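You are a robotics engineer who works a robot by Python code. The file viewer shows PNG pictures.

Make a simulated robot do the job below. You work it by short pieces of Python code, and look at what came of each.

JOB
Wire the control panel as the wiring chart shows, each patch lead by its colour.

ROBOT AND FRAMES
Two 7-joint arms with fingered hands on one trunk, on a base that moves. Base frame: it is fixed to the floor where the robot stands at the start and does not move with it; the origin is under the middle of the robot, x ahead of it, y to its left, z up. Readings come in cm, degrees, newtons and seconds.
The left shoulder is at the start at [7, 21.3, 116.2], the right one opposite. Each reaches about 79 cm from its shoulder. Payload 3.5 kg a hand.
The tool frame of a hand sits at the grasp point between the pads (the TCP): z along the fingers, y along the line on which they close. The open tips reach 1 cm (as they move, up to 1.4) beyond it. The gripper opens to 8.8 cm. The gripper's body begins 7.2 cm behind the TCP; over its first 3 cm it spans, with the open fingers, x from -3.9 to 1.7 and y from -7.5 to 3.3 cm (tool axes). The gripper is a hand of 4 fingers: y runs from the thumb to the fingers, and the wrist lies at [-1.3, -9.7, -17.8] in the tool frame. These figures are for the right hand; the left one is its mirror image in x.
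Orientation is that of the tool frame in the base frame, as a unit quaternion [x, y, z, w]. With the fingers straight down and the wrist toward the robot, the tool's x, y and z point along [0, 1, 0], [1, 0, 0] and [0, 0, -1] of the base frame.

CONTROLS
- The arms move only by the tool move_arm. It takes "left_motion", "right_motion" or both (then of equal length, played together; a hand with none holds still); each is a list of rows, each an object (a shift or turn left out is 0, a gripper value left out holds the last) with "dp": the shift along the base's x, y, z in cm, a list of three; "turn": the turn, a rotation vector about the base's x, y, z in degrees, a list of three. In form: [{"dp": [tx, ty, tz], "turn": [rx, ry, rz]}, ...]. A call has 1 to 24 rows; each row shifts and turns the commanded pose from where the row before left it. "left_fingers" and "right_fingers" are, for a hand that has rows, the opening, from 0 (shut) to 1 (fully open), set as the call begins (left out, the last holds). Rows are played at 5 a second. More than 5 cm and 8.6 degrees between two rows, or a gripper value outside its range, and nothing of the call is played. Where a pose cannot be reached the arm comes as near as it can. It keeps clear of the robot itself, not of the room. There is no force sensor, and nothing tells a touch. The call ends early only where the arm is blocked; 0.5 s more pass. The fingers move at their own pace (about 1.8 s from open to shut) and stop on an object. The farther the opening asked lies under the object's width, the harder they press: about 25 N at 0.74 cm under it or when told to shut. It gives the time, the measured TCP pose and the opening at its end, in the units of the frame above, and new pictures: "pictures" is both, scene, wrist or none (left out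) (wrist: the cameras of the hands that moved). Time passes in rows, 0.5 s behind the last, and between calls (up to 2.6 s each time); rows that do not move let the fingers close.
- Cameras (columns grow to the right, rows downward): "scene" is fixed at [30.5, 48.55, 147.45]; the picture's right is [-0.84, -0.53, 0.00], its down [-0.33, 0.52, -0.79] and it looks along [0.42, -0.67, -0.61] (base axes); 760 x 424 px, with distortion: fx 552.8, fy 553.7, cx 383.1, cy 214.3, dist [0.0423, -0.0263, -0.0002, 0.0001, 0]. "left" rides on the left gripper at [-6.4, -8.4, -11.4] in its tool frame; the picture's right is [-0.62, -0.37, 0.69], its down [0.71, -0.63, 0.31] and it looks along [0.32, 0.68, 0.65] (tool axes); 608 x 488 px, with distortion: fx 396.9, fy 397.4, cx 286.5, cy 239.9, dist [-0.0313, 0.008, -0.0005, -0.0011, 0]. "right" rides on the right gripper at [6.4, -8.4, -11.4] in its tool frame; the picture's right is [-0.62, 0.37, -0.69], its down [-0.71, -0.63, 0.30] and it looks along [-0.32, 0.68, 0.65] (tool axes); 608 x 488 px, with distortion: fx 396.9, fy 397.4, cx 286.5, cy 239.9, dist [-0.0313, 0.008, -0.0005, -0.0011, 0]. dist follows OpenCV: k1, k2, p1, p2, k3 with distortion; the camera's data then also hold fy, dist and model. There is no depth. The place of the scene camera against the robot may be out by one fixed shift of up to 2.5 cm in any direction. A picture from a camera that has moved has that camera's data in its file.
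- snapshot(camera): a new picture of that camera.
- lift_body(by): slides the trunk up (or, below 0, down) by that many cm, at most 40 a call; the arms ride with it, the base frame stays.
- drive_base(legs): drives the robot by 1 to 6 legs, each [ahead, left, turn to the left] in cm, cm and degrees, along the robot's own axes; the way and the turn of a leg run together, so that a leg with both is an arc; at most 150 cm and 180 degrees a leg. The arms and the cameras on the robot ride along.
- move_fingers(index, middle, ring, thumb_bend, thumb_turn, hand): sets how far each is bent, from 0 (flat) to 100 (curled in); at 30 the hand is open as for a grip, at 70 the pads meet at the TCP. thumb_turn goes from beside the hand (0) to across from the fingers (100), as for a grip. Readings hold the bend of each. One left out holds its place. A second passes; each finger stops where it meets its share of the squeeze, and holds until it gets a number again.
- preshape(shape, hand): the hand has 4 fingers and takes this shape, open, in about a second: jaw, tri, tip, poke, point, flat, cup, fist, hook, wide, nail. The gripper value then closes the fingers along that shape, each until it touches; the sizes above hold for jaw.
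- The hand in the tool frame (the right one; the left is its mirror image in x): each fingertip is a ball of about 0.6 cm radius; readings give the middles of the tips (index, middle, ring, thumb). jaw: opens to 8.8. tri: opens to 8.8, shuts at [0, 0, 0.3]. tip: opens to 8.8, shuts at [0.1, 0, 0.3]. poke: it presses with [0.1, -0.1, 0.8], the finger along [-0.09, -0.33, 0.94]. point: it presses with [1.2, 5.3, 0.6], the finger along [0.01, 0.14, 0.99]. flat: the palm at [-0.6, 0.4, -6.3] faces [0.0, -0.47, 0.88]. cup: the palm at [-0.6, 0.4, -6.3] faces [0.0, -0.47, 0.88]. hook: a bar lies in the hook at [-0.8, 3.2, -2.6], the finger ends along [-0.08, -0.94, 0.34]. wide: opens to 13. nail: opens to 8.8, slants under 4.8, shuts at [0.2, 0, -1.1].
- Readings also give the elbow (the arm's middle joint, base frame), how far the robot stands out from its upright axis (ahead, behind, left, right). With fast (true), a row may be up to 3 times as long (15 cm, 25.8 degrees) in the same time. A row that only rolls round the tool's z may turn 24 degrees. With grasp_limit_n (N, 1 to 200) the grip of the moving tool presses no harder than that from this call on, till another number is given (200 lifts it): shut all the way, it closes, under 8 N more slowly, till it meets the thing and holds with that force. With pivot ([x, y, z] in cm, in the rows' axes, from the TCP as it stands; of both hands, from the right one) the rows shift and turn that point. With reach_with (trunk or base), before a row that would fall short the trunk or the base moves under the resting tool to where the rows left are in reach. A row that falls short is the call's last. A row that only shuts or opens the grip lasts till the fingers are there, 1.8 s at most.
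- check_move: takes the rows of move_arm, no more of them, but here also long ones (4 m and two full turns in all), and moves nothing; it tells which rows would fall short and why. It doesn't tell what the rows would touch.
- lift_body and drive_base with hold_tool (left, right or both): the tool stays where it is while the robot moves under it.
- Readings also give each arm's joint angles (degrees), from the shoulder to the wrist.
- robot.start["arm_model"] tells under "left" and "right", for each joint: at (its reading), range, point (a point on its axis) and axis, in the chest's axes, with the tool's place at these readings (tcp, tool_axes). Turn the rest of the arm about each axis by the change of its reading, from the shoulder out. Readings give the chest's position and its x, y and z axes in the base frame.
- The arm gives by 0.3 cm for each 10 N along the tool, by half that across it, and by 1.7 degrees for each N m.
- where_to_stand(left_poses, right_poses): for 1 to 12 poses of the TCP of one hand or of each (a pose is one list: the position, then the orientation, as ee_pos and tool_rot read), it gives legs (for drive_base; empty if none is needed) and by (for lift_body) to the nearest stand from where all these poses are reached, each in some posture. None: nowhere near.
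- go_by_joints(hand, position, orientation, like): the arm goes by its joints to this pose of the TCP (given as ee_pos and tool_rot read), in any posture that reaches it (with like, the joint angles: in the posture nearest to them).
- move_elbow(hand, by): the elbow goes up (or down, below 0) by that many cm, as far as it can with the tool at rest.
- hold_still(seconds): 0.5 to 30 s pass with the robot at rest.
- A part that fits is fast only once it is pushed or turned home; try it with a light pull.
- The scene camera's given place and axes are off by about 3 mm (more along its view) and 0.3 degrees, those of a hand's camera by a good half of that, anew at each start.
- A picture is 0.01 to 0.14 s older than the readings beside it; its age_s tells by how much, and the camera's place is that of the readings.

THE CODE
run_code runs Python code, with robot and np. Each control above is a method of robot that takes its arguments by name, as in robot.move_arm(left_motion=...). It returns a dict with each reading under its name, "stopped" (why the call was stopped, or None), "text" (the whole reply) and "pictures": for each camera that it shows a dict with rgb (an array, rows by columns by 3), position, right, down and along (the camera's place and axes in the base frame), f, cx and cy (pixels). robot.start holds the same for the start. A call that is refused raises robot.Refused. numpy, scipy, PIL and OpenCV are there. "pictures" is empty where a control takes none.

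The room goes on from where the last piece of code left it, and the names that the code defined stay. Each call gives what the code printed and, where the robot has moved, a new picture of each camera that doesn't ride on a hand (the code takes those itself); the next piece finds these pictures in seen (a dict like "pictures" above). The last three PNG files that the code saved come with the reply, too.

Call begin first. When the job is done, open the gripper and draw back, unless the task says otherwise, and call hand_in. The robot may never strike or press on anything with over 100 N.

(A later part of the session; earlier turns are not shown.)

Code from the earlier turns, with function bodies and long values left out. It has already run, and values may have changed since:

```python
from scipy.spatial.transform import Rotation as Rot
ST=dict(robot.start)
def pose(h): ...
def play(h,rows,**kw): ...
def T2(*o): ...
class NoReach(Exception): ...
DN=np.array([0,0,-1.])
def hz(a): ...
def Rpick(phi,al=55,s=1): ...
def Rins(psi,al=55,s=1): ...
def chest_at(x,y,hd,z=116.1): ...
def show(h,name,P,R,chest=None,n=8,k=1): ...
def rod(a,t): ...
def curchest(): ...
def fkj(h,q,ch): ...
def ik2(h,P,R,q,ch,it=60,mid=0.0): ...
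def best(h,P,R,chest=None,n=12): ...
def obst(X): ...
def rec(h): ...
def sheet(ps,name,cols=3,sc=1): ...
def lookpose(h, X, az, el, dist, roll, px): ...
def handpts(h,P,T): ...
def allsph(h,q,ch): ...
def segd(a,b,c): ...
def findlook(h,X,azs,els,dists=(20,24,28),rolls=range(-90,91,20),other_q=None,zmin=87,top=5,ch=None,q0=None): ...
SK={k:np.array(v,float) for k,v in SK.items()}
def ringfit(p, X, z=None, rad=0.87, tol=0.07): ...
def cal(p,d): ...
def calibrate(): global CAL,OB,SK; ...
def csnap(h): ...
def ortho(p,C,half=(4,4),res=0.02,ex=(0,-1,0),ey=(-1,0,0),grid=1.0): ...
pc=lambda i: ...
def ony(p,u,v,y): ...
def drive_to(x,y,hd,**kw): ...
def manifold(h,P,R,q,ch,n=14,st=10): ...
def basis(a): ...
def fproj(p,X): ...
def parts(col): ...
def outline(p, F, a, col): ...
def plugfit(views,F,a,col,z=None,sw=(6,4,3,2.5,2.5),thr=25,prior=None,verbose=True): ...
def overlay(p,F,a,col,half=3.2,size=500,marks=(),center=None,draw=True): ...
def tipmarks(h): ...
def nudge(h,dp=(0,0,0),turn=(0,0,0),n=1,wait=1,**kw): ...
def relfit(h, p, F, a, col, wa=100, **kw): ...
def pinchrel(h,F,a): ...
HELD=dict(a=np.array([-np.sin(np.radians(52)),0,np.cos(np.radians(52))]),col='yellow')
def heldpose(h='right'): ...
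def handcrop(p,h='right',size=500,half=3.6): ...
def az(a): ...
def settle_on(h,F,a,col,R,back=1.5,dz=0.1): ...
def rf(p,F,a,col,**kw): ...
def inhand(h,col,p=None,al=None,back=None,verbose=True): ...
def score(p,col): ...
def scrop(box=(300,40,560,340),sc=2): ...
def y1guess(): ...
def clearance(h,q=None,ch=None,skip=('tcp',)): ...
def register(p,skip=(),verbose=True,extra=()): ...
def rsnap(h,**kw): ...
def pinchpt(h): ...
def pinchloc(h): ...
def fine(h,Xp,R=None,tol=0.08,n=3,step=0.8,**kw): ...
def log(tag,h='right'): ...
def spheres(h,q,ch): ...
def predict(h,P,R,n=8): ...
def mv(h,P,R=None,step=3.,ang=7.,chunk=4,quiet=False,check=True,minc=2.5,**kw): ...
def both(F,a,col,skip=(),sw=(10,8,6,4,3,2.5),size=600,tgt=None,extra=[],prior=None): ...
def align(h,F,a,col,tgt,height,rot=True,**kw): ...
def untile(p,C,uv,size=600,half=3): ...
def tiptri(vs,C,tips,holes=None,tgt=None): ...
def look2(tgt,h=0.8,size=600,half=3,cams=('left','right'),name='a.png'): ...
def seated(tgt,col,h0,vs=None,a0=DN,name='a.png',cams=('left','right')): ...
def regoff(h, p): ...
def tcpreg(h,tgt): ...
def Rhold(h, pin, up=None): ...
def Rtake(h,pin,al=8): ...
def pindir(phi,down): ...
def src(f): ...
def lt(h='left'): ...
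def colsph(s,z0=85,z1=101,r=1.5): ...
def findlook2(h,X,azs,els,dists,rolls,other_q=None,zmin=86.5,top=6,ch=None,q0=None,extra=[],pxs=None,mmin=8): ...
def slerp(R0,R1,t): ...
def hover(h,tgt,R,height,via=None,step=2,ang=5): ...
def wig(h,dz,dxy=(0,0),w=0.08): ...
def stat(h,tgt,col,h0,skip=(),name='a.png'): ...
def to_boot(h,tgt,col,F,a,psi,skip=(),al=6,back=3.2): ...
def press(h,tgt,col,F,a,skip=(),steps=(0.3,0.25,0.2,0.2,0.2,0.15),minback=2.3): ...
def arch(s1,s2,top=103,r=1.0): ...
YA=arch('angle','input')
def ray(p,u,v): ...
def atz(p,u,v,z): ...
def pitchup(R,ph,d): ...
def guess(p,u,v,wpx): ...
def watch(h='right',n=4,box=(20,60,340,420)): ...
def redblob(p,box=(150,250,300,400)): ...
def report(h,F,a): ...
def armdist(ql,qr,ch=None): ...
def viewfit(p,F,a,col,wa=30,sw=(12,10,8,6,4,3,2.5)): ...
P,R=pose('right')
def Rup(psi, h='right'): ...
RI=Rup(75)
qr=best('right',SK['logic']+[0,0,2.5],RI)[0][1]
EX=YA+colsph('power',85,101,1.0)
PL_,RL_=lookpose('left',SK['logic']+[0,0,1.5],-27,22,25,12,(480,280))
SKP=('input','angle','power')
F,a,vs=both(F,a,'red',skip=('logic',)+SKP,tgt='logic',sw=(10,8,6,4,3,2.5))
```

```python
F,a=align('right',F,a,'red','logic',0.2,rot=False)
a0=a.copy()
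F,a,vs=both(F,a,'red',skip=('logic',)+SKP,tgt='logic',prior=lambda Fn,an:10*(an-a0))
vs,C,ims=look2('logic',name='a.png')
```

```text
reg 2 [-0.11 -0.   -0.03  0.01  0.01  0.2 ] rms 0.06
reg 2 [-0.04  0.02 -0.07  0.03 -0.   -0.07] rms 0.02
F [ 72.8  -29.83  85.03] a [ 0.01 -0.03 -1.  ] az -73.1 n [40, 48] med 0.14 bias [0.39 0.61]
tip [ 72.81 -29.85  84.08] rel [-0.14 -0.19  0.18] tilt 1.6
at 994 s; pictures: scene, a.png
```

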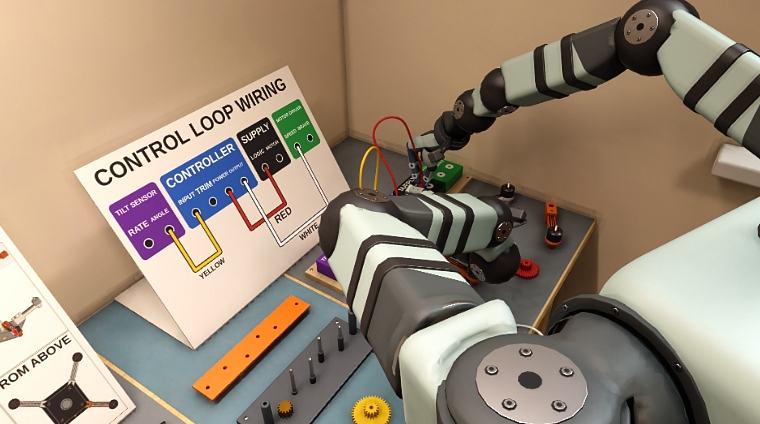

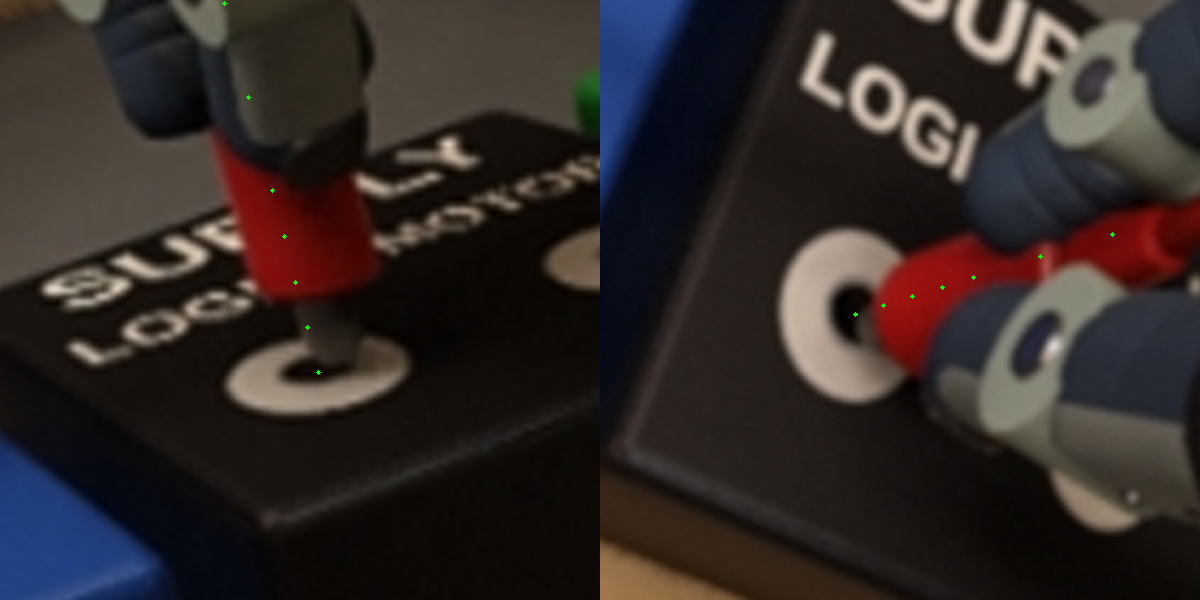

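```python
nudge('right',[0.13,0.18,0.0],n=1,wait=2)
F,a,vs=both(F+[0.13,0.18,0],a,'red',skip=('logic',)+SKP,tgt='logic',prior=lambda Fn,an:10*(an-a0))
vs,C,ims=look2('logic',name='a.png')
```

```text
reg 2 [-0.11 -0.01 -0.02  0.01  0.01  0.2 ] rms 0.06
reg 2 [-0.05 -0.12  0.    0.12 -0.01 -0.1 ] rms 0.02
F [ 72.96 -29.59  84.99] a [ 0.01 -0.03 -1.  ] az -74.3 n [39, 49] med 0.14 bias [0.37 0.6 ]
tip [ 72.97 -29.61  84.04] rel [0.02 0.06 0.14] tilt 1.7
at 995 s; pictures: scene, a.png
```

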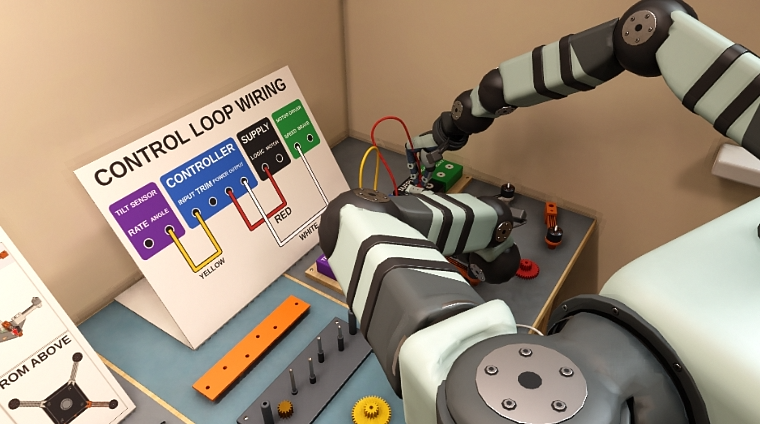

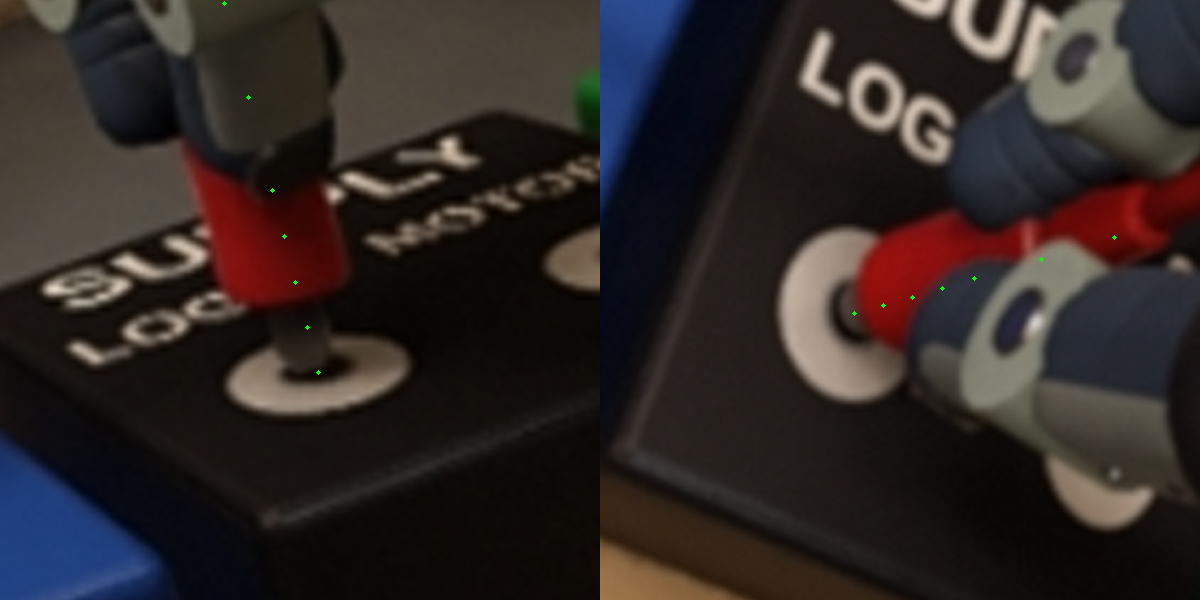

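```python
nudge('right',[-0.02,-0.05,-0.4],n=2,wait=2)
F,a,X=stat('right','logic','red',0.72,skip=SKP,name=None)
for k in range(3):
    h0=F[2]-83.9
    l=(F-1.6*a-SK['logic'])[:2]
    wig('right',0.25,-0.6*l,w=0.07)
    F,a,X=stat('right','logic','red',max(0,h0-0.15),skip=SKP)
    if F[2]-83.9<0.08 or X[2]-F[2]<1.3 or np.linalg.norm((F-1.6*a-SK['logic'])[:2])>0.3: break
```

```text
face above socket 0.87 lean at 1.6 cm [0.06 0.02] tilt 0.8
   gap 0.0 [[0.66, -0.14, 0.27], [-0.64, 0.54, 0.43], [0.06, -1.28, 0.29]] pinch-F [-0.37  0.05  2.11]
face above socket 0.77 lean at 1.6 cm [-0.01  0.11] tilt 2.5
   gap 0.0 [[0.71, -0.1, 0.21], [-0.61, 0.4, 0.46], [0.06, -1.28, 0.29]] pinch-F [-0.23  0.04  2.02]
face above socket 0.68 lean at 1.6 cm [0.   0.13] tilt 3.2
   gap 0.0 [[0.71, -0.1, 0.21], [-0.61, 0.4, 0.46], [0.06, -1.28, 0.29]] pinch-F [-0.15  0.35  2.03]
face above socket 0.61 lean at 1.6 cm [0.13 0.03] tilt 2.8
   gap 0.0 [[0.71, -0.1, 0.21], [-0.61, 0.4, 0.46], [0.06, -1.28, 0.29]] pinch-F [-0.09  0.09  2.08]
at 1002 s; pictures: scene, a.png
```

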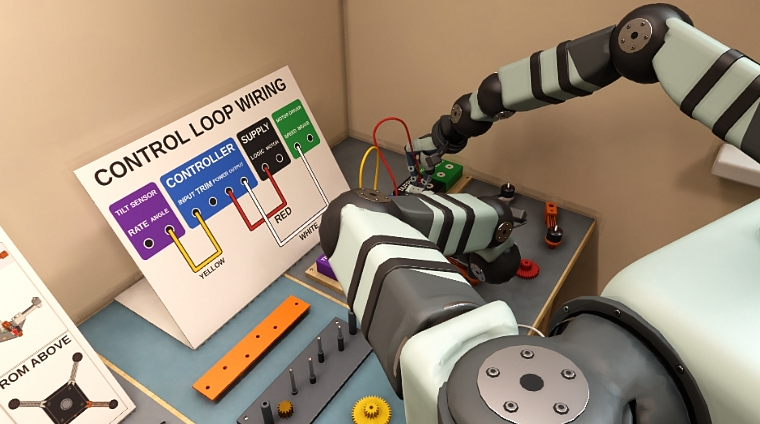

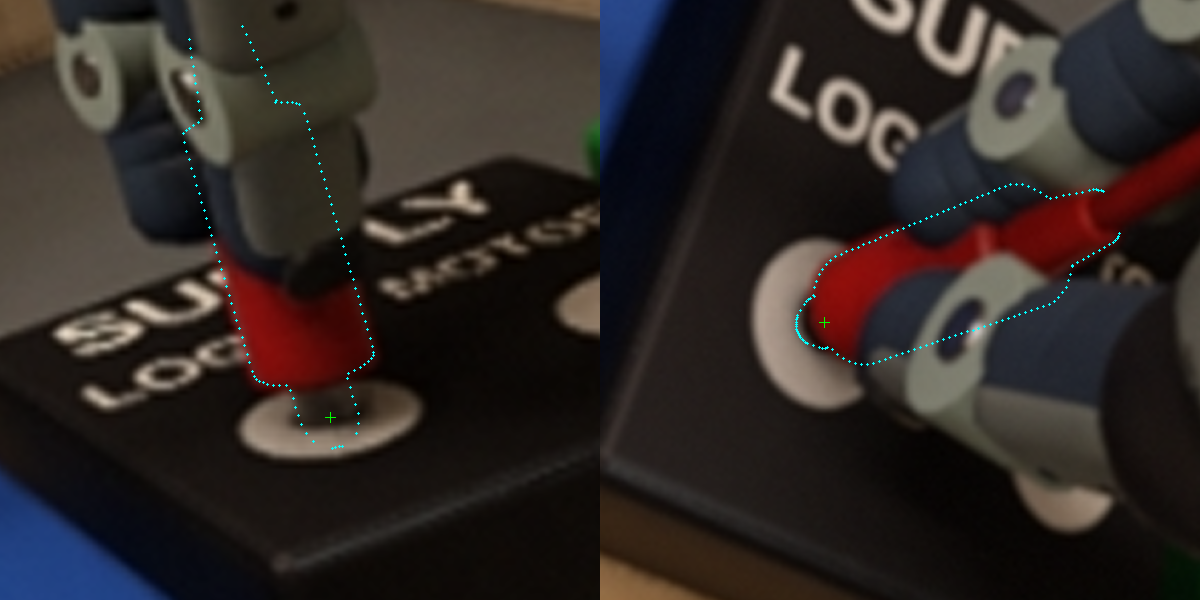

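```python
for k in range(2):
    h0=F[2]-83.9
    l=(F-1.6*a-SK['logic'])[:2]
    wig('right',0.22,-0.8*l,w=0.08)
    F,a,X=stat('right','logic','red',max(0,h0-0.15),skip=SKP)
    if F[2]-83.9<0.08 or X[2]-F[2]<1.3 or np.linalg.norm((F-1.6*a-SK['logic'])[:2])>0.3: break
```

```text
face above socket 0.56 lean at 1.6 cm [0.03 0.04] tilt 1.3
   gap 0.0 [[0.71, -0.1, 0.21], [-0.61, 0.4, 0.46], [0.06, -1.28, 0.29]] pinch-F [-0.21  0.28  1.95]
face above socket 0.53 lean at 1.6 cm [-0.02 -0.01] tilt 0.6
   gap 0.0 [[0.71, -0.1, 0.21], [-0.61, 0.4, 0.46], [0.06, -1.28, 0.29]] pinch-F [-0.34  0.16  1.8 ]
at 1005 s; pictures: scene, a.png
```

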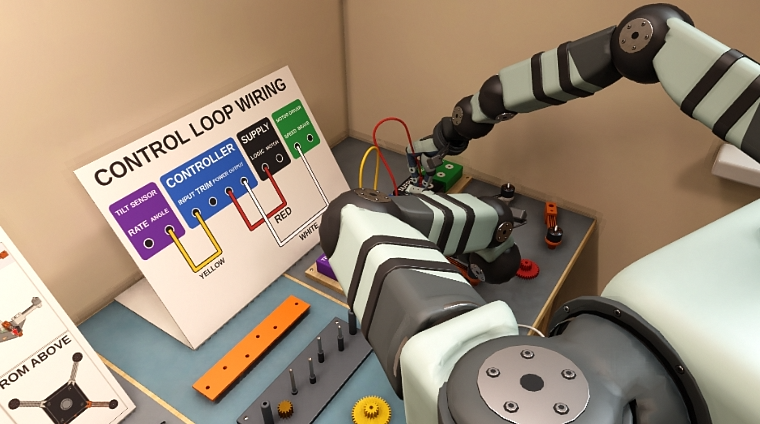

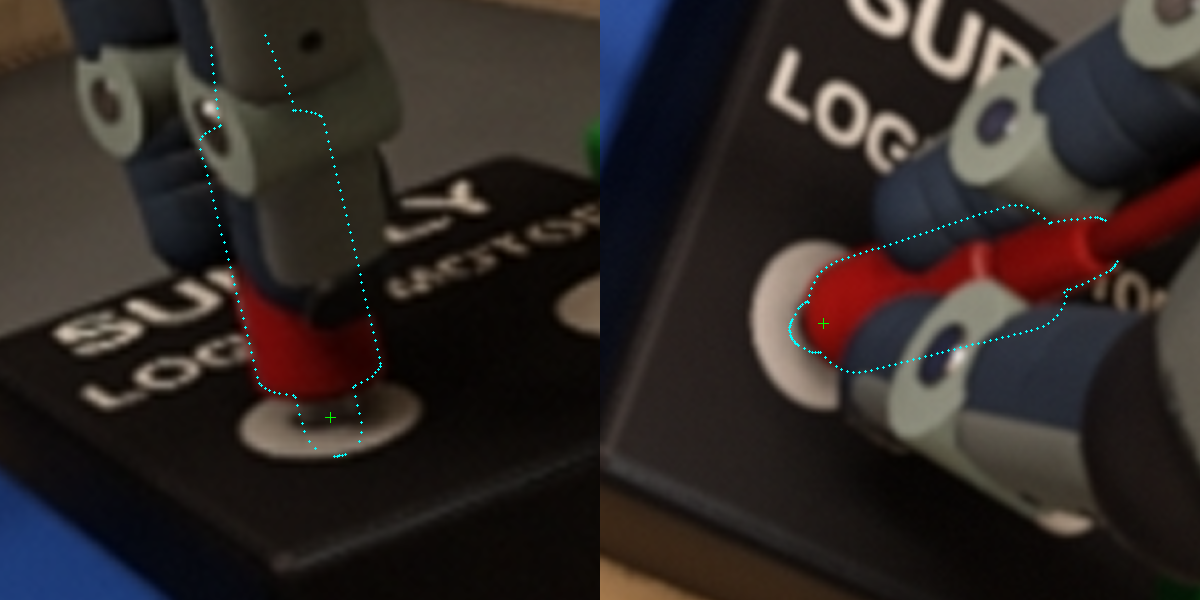

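```python
nudge('right',[0,0,0.2],wait=0)
F,a,X=to_boot('right','logic','red',F,a,75,skip=SKP,al=4)
```

```text
face above socket 0.49 lean at 1.6 cm [-0.15  0.04] tilt 4.2
   gap 2.69 [[0.83, 2.02, 0.32], [-0.71, 1.98, 0.33], [-0.03, -2.0, 0.38]] pinch-F [ 0.2  -0.01  1.53]
  pinch [ 72.46 -29.86  87.85] err [-0.16 -0.18  0.15] 0.1 gap 2.68 (8.9, 'palm', 'panel')
face above socket 0.47 lean at 1.6 cm [-0.13 -0.01] tilt 3.5
   gap 2.68 [[0.83, 2.02, 0.32], [-0.71, 1.98, 0.33], [-0.03, -2.0, 0.38]] pinch-F [-0.41 -0.08  3.53]
face above socket 0.50 lean at 1.6 cm [ 0.02 -0.04] tilt 1.1
   gap 0.0 [[0.69, 0.56, 0.41], [-0.71, 0.81, 0.4], [-0.04, -0.69, 0.29]] pinch-F [-0.27  0.01  3.28]
at 1013 s; pictures: scene, a.png
```

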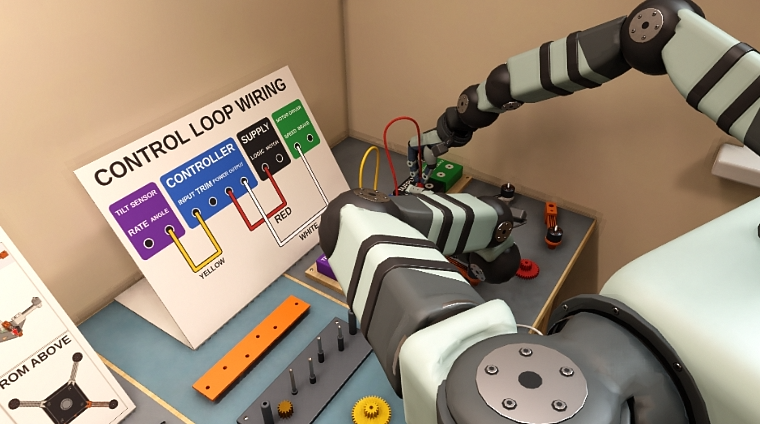

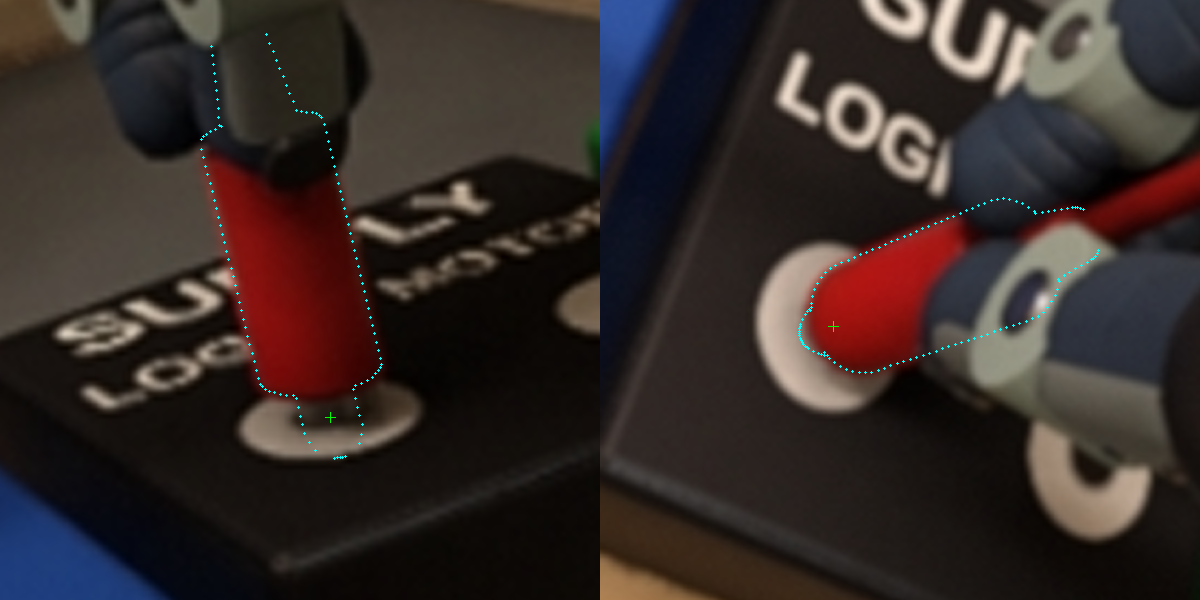

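```python
F,a,X,tot=press('right','logic','red',F,a,skip=SKP,steps=(0.3,0.25,0.2,0.2,0.2,0.15,0.15))
```

```text
cmd 0.30 face above socket 0.50 lean at 1.6 cm [ 0.06 -0.04] tilt 1.8
   gap 0.0 [[0.78, 0.37, 0.24], [-0.71, 0.92, 0.39], [0.02, -0.66, 0.16]] pinch-F [-0.13  0.03  3.13]
cmd 0.55 face above socket 0.51 lean at 1.6 cm [ 0.11 -0.13] tilt 4.3
   gap 0.0 [[0.78, 0.37, 0.24], [-0.71, 0.92, 0.39], [0.02, -0.66, 0.16]] pinch-F [-0.27 -0.02  2.96]
cmd 0.75 face above socket 0.50 lean at 1.6 cm [ 0.17 -0.11] tilt 5.1
   gap 0.0 [[0.78, 0.37, 0.24], [-0.71, 0.92, 0.39], [-0.06, -0.52, 0.2]] pinch-F [-0.02 -0.02  3.09]
cmd 0.95 face above socket 0.48 lean at 1.6 cm [ 0.14 -0.06] tilt 3.9
   gap 0.0 [[0.78, 0.37, 0.24], [-0.71, 0.92, 0.39], [-0.06, -0.52, 0.2]] pinch-F [-0.05  0.14  2.86]
cmd 1.15 face above socket 0.20 lean at 1.6 cm [ 0.12 -0.  ] tilt 3.0
   gap 0.02 [[0.78, 0.37, 0.24], [-0.71, 0.92, 0.39], [-0.06, -0.52, 0.2]] pinch-F [-0.22  0.04  2.86]
cmd 1.30 face above socket 0.09 lean at 1.6 cm [ 0.08 -0.  ] tilt 2.2
   gap 0.02 [[0.78, 0.37, 0.24], [-0.71, 0.92, 0.39], [-0.06, -0.52, 0.2]] pinch-F [-0.03  0.22  2.8 ]
cmd 1.45 face above socket 0.08 lean at 1.6 cm [ 0.07 -0.  ] tilt 1.9
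   gap 0.02 [[0.78, 0.37, 0.24], [-0.71, 0.92, 0.39], [-0.06, -0.52, 0.2]] pinch-F [-0.07  0.08  2.85]
at 1018 s; pictures: scene, a.png
```

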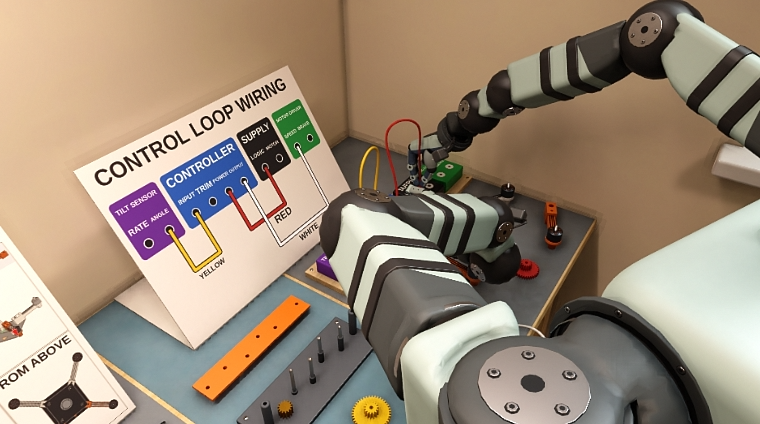

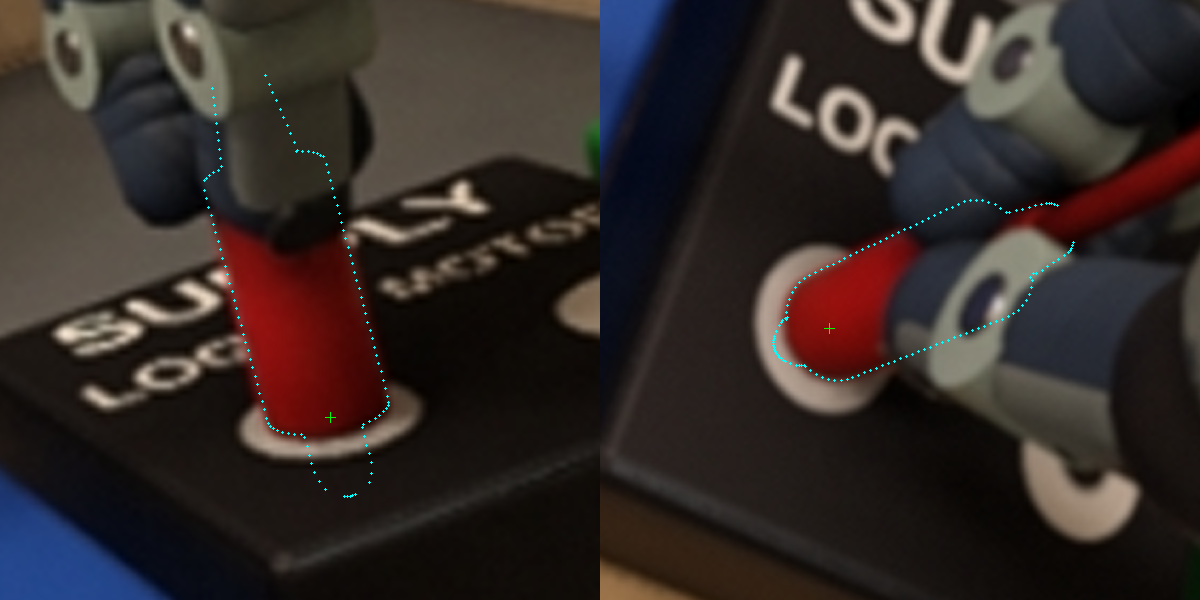

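```python
nudge('right',[0,0,0.7],n=2,wait=0)
play('right',[{}]*4,fingers=0.36)
nudge('right',hz(-105)*2.5+[0,0,1.0],n=3,wait=0)
nudge('right',hz(-120)*2.0+[0,0,1.5],n=2,wait=2); print(clearance('right'))
vs=[rsnap(c,skip=('logic',)+SKP,verbose=False) for c in ('left','right')]
seated('logic','red',0,vs=vs); sheet(vs,'w.png',cols=2)
```

```text
[(8.0, 'cuff', 'wall'), (8.0, 'palm', 'wall')]
face above socket 0.03 lean at 1.6 cm [-0.03  0.04] tilt 2.3
at 1023 s; pictures: scene, a.png, w.png
```

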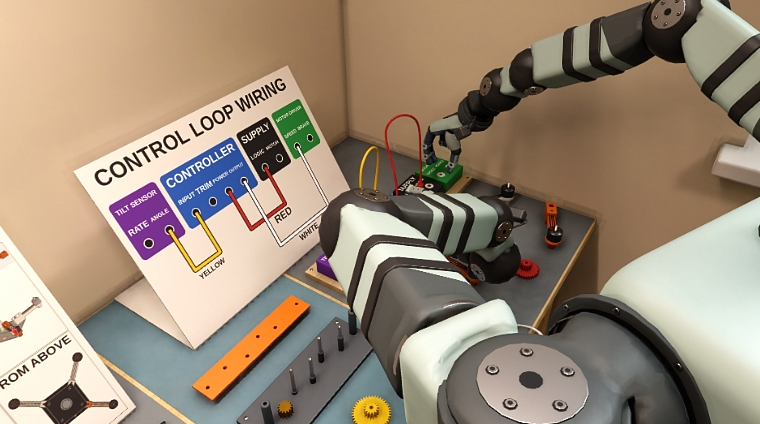

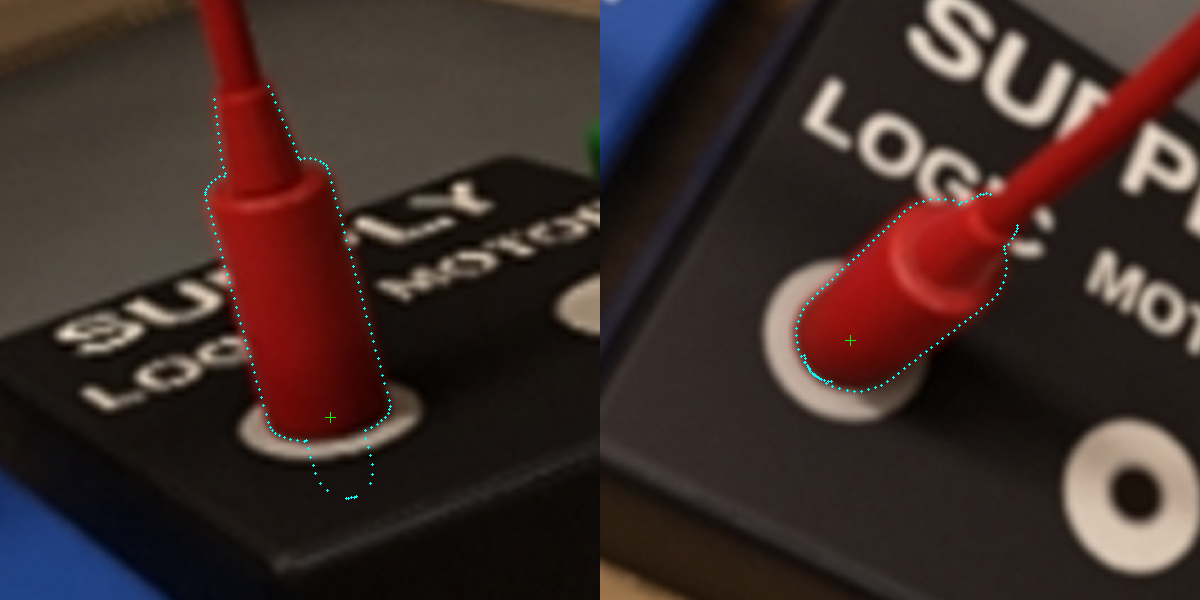

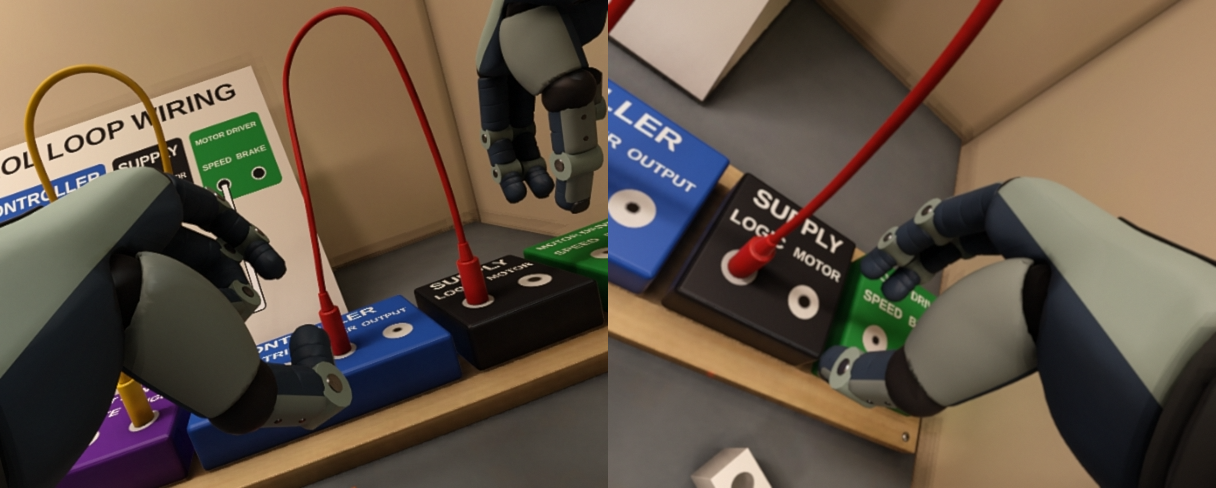

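```python
Rp=Rpick(13,90,1)
show('left','pick',[58.5,-6.3,80],Rp); show('left','high',[62,-7,124],pitchup(Rp,13,45))
try:
    mv('left',[63,-14,95],step=2)
    mv('left',[60,-8,95],slerp(pose('left')[1],Rp,0.6),step=2,ang=6); p1=csnap('left')
    mv('left',[58.5,-6.3,90],Rp,step=2,ang=6); p2=csnap('left')
    mv('right',[65,-33,94],step=2)
    mv('right',[61,-27,98],Rins(78,28,-1),step=2,ang=6)
    play('left',[{}]*2,fingers=0.27)
except NoReach as e: print('NR',e)
sheet([p1,p2],'w.png',cols=2)
```

```text
pick margin 35 [ 95.  25.  53. 109.  21.  23. -69.] elbow [ 63.  25. 116.] wrist [58.  3. 98.]
   high margin 13 [157.  11.  71. 105.  65.  -6. -59.] elbow [ 46.  25. 143.] wrist [ 48.  -0. 137.]
left [ 63.1  -14.26  95.09] err [ 0.1  -0.26  0.09] 0.1 q [ 68.  11.  92. 108.  60. 107.  -1.] elb [ 59.  19. 105.] gap 2.68 [(14.7, 'cuff', 'table'), (14.9, 'wrist', 'table')]
left [59.9  -7.78 94.81] err [-0.1   0.22 -0.19] 0.3 q [115.  27.  55. 130.  29.  50. -27.] elb [ 61.  27. 126.] gap 2.7 [(17.1, 'palm', 'panel'), (18.5, 'palm', 'table')]
left [58.54 -6.44 90.03] err [ 0.04 -0.14  0.03] 0.5 q [116.  24.  50. 118.  25.  14. -54.] elb [ 61.  26. 127.] gap 2.7 [(13.8, 'palm', 'panel'), (14.7, 'palm', 'table')]
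right [ 64.98 -32.88  93.91] err [-0.02  0.12 -0.09] 0.0 q [127.  21.  20.  88.  11.  -6. -28.] elb [ 32. -29. 130.] gap 3.11 [(8.6, 'cuff', 'wall'), (8.6, 'j5', 'wall')]
right [ 61.   -27.04  97.99] err [ 0.   -0.04 -0.01] 0.3 q [132.  37.  23. 100.   1. -13. -25.] elb [ 25. -34. 130.] gap 3.11 [(5.6, 'j5', 'wall'), (5.7, 'elbow', 'wall')]
at 1037 s; pictures: scene, w.png
```

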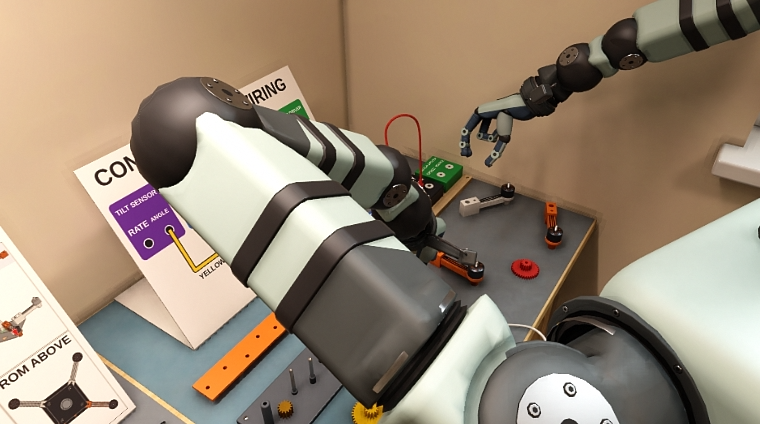

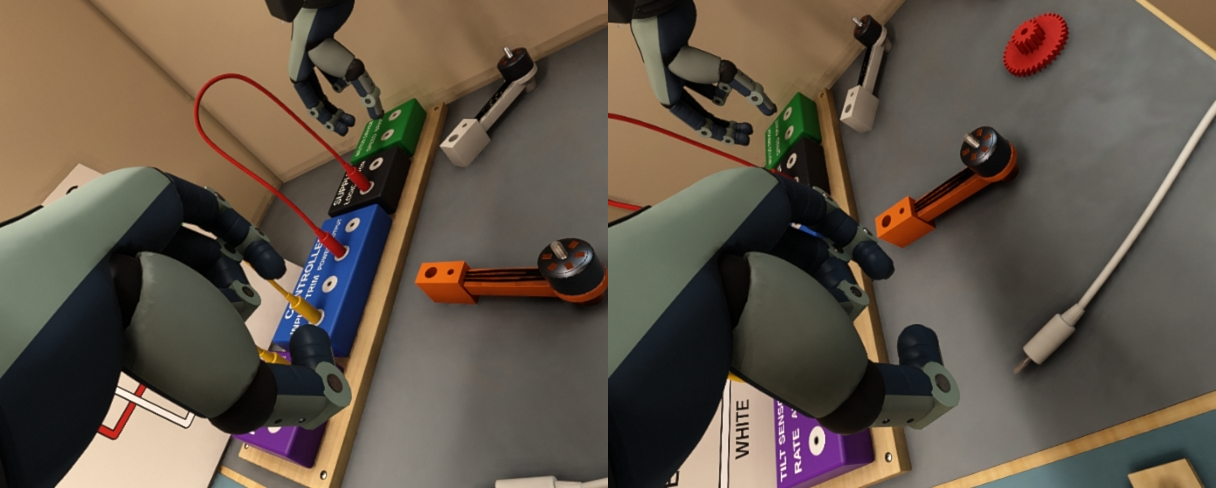

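```python
p3=csnap('left')
print(atz(p3,1036-608,355,80.55),atz(p3,1066-608,322,80.55))
Fw,aw=plugfit([p2,p3],atz(p3,1036-608,355,80.55),hz(13),'white',z=80.55,sw=(10,8,6,4,3,2.5))
im0=overlay(p3,Fw,aw,'white',size=600)
Rp=Rpick(az(aw),90,1)
p,F_,a_=settle_on('left',Fw,aw,'white',Rp,back=0.7,dz=0.03)
print(pinchpt('left'),F_,ST['left_finger_gap'])
sheet([im0,overlay(p,F_,a_,'white',size=600,marks=tipmarks('left'))],'a.png',cols=2)
```

```text
[58.57 -5.72 80.55] [56.36 -6.52 80.55]
F [58.73 -5.83 80.55] a [0.96 0.28 0.  ] az 16.1 n [128, 106] med 0.96 bias [-0.25  0.7 ]
  pinch [58.06 -5.9  83.16] err [0.   0.13 0.12] 0.5 gap 2.4 (6.7, 'palm', 'table')
  pinch [58.32 -5.96 81.36] err [0.27 0.07 0.02] 0.2 gap 2.4 (4.9, 'palm', 'table')
pinch: behind face 0.38, left 0.04, above axis 0.87
pinch: behind face 1.02, left 0.10, above axis 0.32
[57.84 -6.16 80.69] [58.84 -5.96 80.37] 2.39
at 1041 s; pictures: scene, a.png
```

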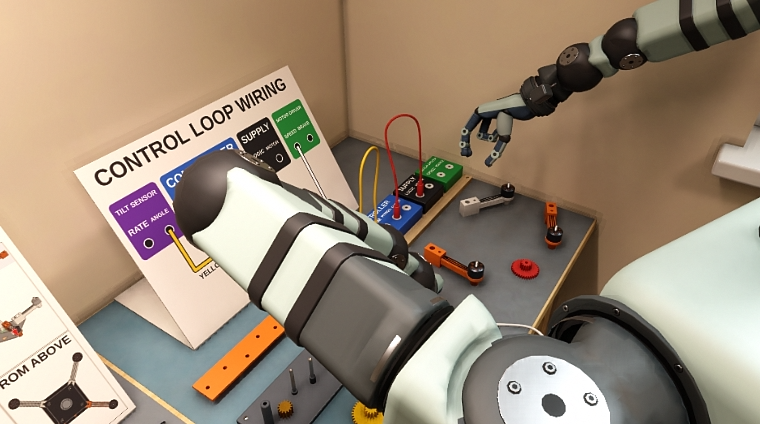

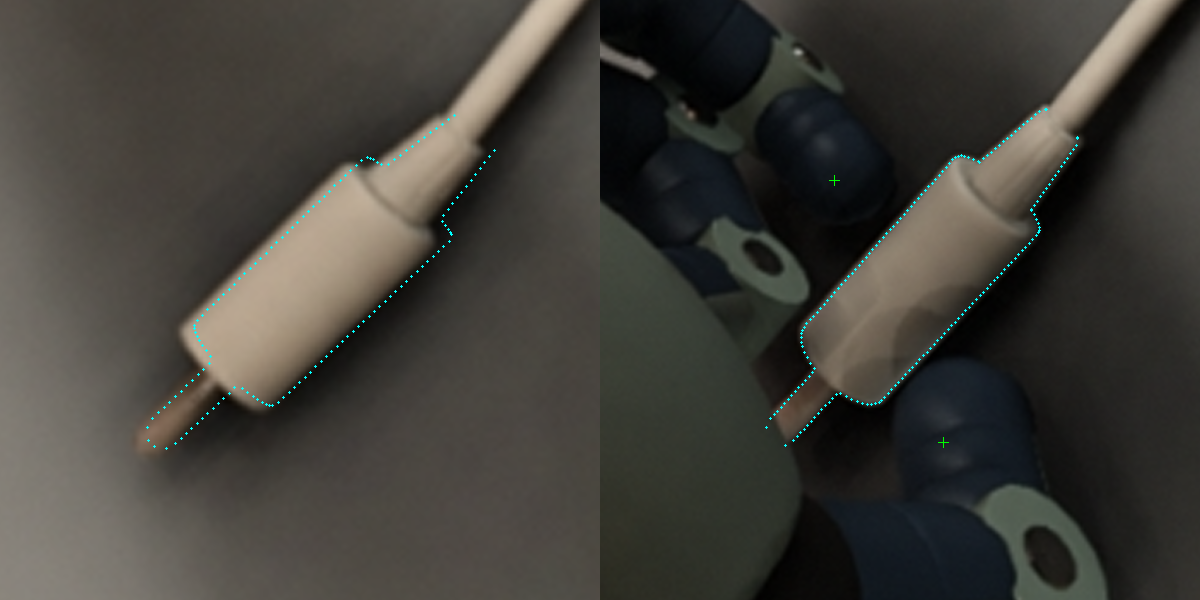

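```python
ims=[]
nudge('left',aw*0.33+[0,0,0.15],wait=0); nudge('left',[0,0,-0.27],wait=1)
p=csnap('left'); F_,a_=viewfit(p,F_,a_,'white'); pinchrel('left',F_,a_); print(pinchpt('left'))
play('left',[{}]*6,fingers=0.0,grasp_limit_n=5); log('shut','left')
nudge('left',[0,0,2.4],n=3,wait=1); log('lift','left')
play('left',[{}]*2,fingers=0.0,grasp_limit_n=8); 
ims.append(inhand('left','white',al=90,back=0.75)); log('8N','left')
sheet(ims,'a.png',cols=4)
```

```text
pinch: behind face 0.67, left 0.10, above axis 0.20
[58.17 -6.04 80.56]
shut 1043.5 0.85 [-0.32, 0.81, -1.11] [0.7, -0.22, -4.38] [-0.23, -1.3, -1.11] [75.0, 97.0, 98.0, 50.0, 100.0]
lift 1044.6 0.74 [-0.32, 0.81, -1.11] [0.68, -0.37, -4.74] [-0.23, -1.3, -1.11] [74.0, 99.0, 100.0, 50.0, 100.0]
in hand: alpha 90 yaw -0 back 0.45 off -0.07 gap 0.63
8N 1045.2 0.63 [-0.29, 0.7, -1.08] [0.69, -0.19, -4.83] [-0.23, -1.27, -1.17] [75.0, 100.0, 100.0, 50.0, 100.0]
at 1045 s; pictures: scene, a.png
```

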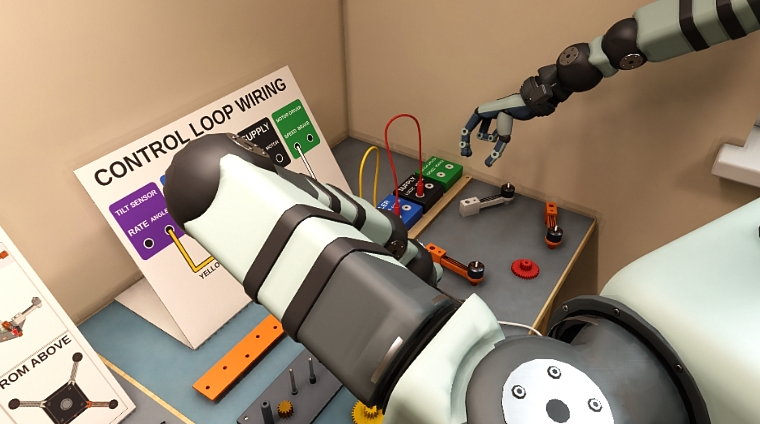

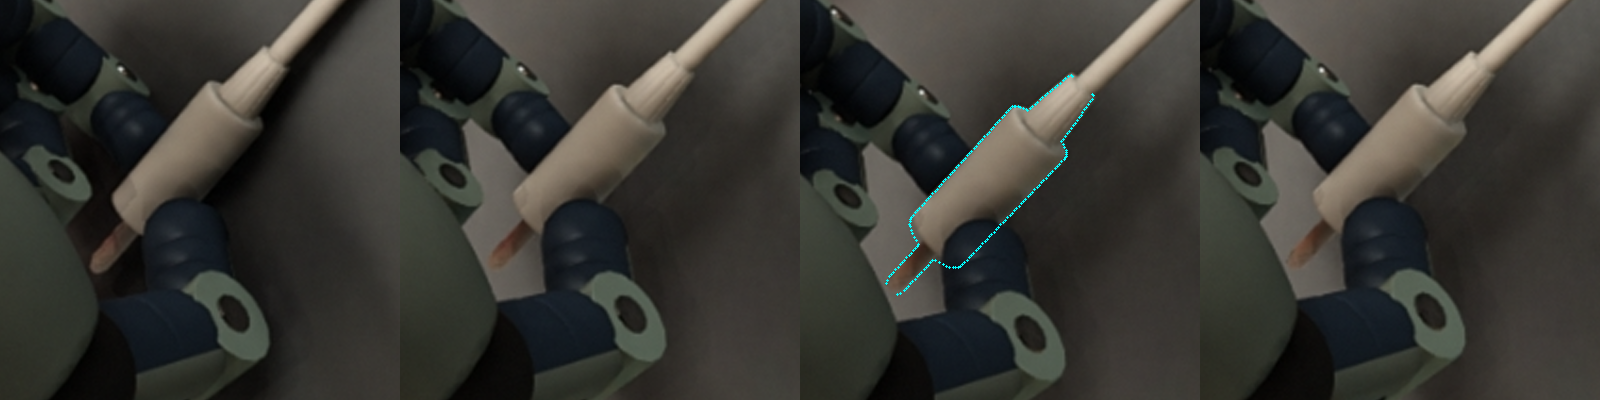

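```python
ims=[];sc=[]
try:
    mv('left',[58,-6,90],Rpick(10,90,1),step=1.5); log('a','left'); sc.append(csnap('left'))
    mv('left',[58,-5.5,100],pitchup(Rpick(0,90,1),0,12),step=1.5); log('b','left'); sc.append(csnap('left'))
    mv('left',[59,-5.5,109],pitchup(Rpick(-10,90,1),-10,25),step=1.2); log('c','left'); sc.append(csnap('left'))
    mv('right',[55,-15,94],Rins(85,30,-1),step=2)
except NoReach as e: print('NR',e)
sheet(sc+[csnap('right')],'a.png',cols=2)
```

```text
left [57.97 -6.03 89.96] err [-0.03 -0.03 -0.04] 0.6 q [116.  25.  50. 119.  24.  13. -56.] elb [ 61.  26. 126.] gap 0.6 [(14.0, 'palm', 'panel'), (14.6, 'palm', 'table')]
a 1048.2 0.6 [-0.35, 0.74, -0.98] [0.69, -0.19, -4.83] [-0.2, -1.28, -1.08] [75.0, 100.0, 100.0, 50.0, 100.0]
left [58.05 -5.42 99.98] err [ 0.05  0.08 -0.02] 0.5 q [134.  26.  55. 125.  32.   5. -59.] elb [ 57.  28. 134.] gap 0.6 [(23.1, 'upper', 'scenecam'), (23.4, 'palm', 'panel')]
b 1050.9 0.6 [-0.35, 0.74, -0.98] [0.69, -0.19, -4.83] [-0.2, -1.28, -1.08] [75.0, 100.0, 100.0, 50.0, 100.0]
left [ 58.93  -5.36 109.09] err [-0.07  0.14  0.09] 0.2 q [146.  29.  59. 124.  34.  -3. -69.] elb [ 54.  32. 137.] gap 0.57 [(19.8, 'elbow', 'scenecam'), (20.1, 'upper', 'scenecam')]
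c 1054.1 0.57 [-0.51, 0.7, -1.12] [0.69, -0.19, -4.83] [-0.03, -1.21, -1.12] [75.0, 100.0, 100.0, 50.0, 100.0]
right [ 54.92 -15.08  94.24] err [-0.08 -0.08  0.24] 0.3 q [131.  36.  25. 122.  -1.   4. -28.] elb [ 25. -33. 129.] gap 3.11 [(5.7, 'elbow', 'wall'), (9.9, 'fore', 'wall')]
at 1059 s; pictures: scene, a.png
```

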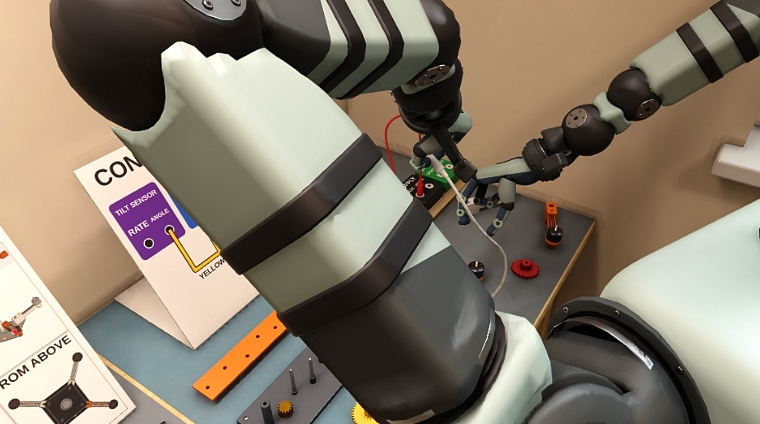

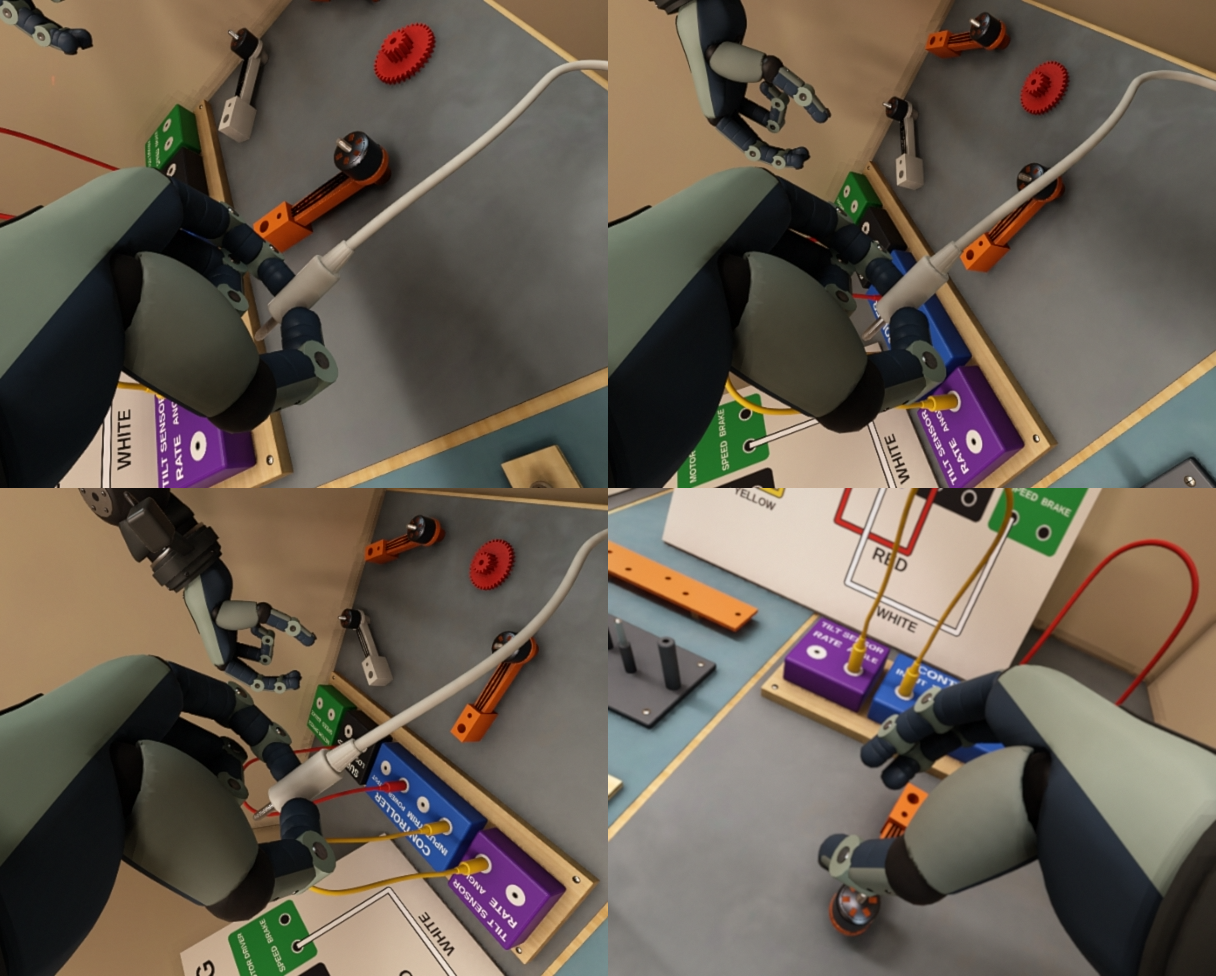

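```python
ims=[];sc=[]
try:
    mv('left',[61,-6,114],pitchup(Rpick(-5,90,1),-5,45),step=1.0,ang=4); log('a','left'); sc.append(csnap('right'))
    mv('left',[62.5,-6.5,118],pitchup(Rpick(-5,90,1),-5,55),step=0.6,ang=3); log('b','left'); sc.append(csnap('right'))
except NoReach as e: print('NR',e)
sheet(sc+[csnap('left')],'a.png',cols=3)
```

```text
left [ 60.68  -6.08 113.79] err [-0.32 -0.08 -0.21] 0.2 q [155.  21.  60. 128.  42.  10. -64.] elb [ 49.  29. 141.] gap 0.56 [(16.6, 'elbow', 'scenecam'), (18.6, 'upper', 'scenecam')]
a 1060.5 0.56 [-0.31, 0.66, -0.99] [0.69, -0.19, -4.83] [-0.21, -1.35, -1.09] [75.0, 100.0, 100.0, 50.0, 100.0]
left [ 62.85  -6.54 118.14] err [ 0.35 -0.04  0.14] 0.3 q [157.  20.  62. 125.  46.  14. -70.] elb [ 48.  29. 141.] gap 0.56 [(15.8, 'elbow', 'scenecam'), (18.2, 'upper', 'scenecam')]
b 1063.5 0.56 [-0.31, 0.66, -0.99] [0.69, -0.19, -4.83] [-0.21, -1.35, -1.09] [75.0, 100.0, 100.0, 50.0, 100.0]
at 1064 s; pictures: scene, a.png
```

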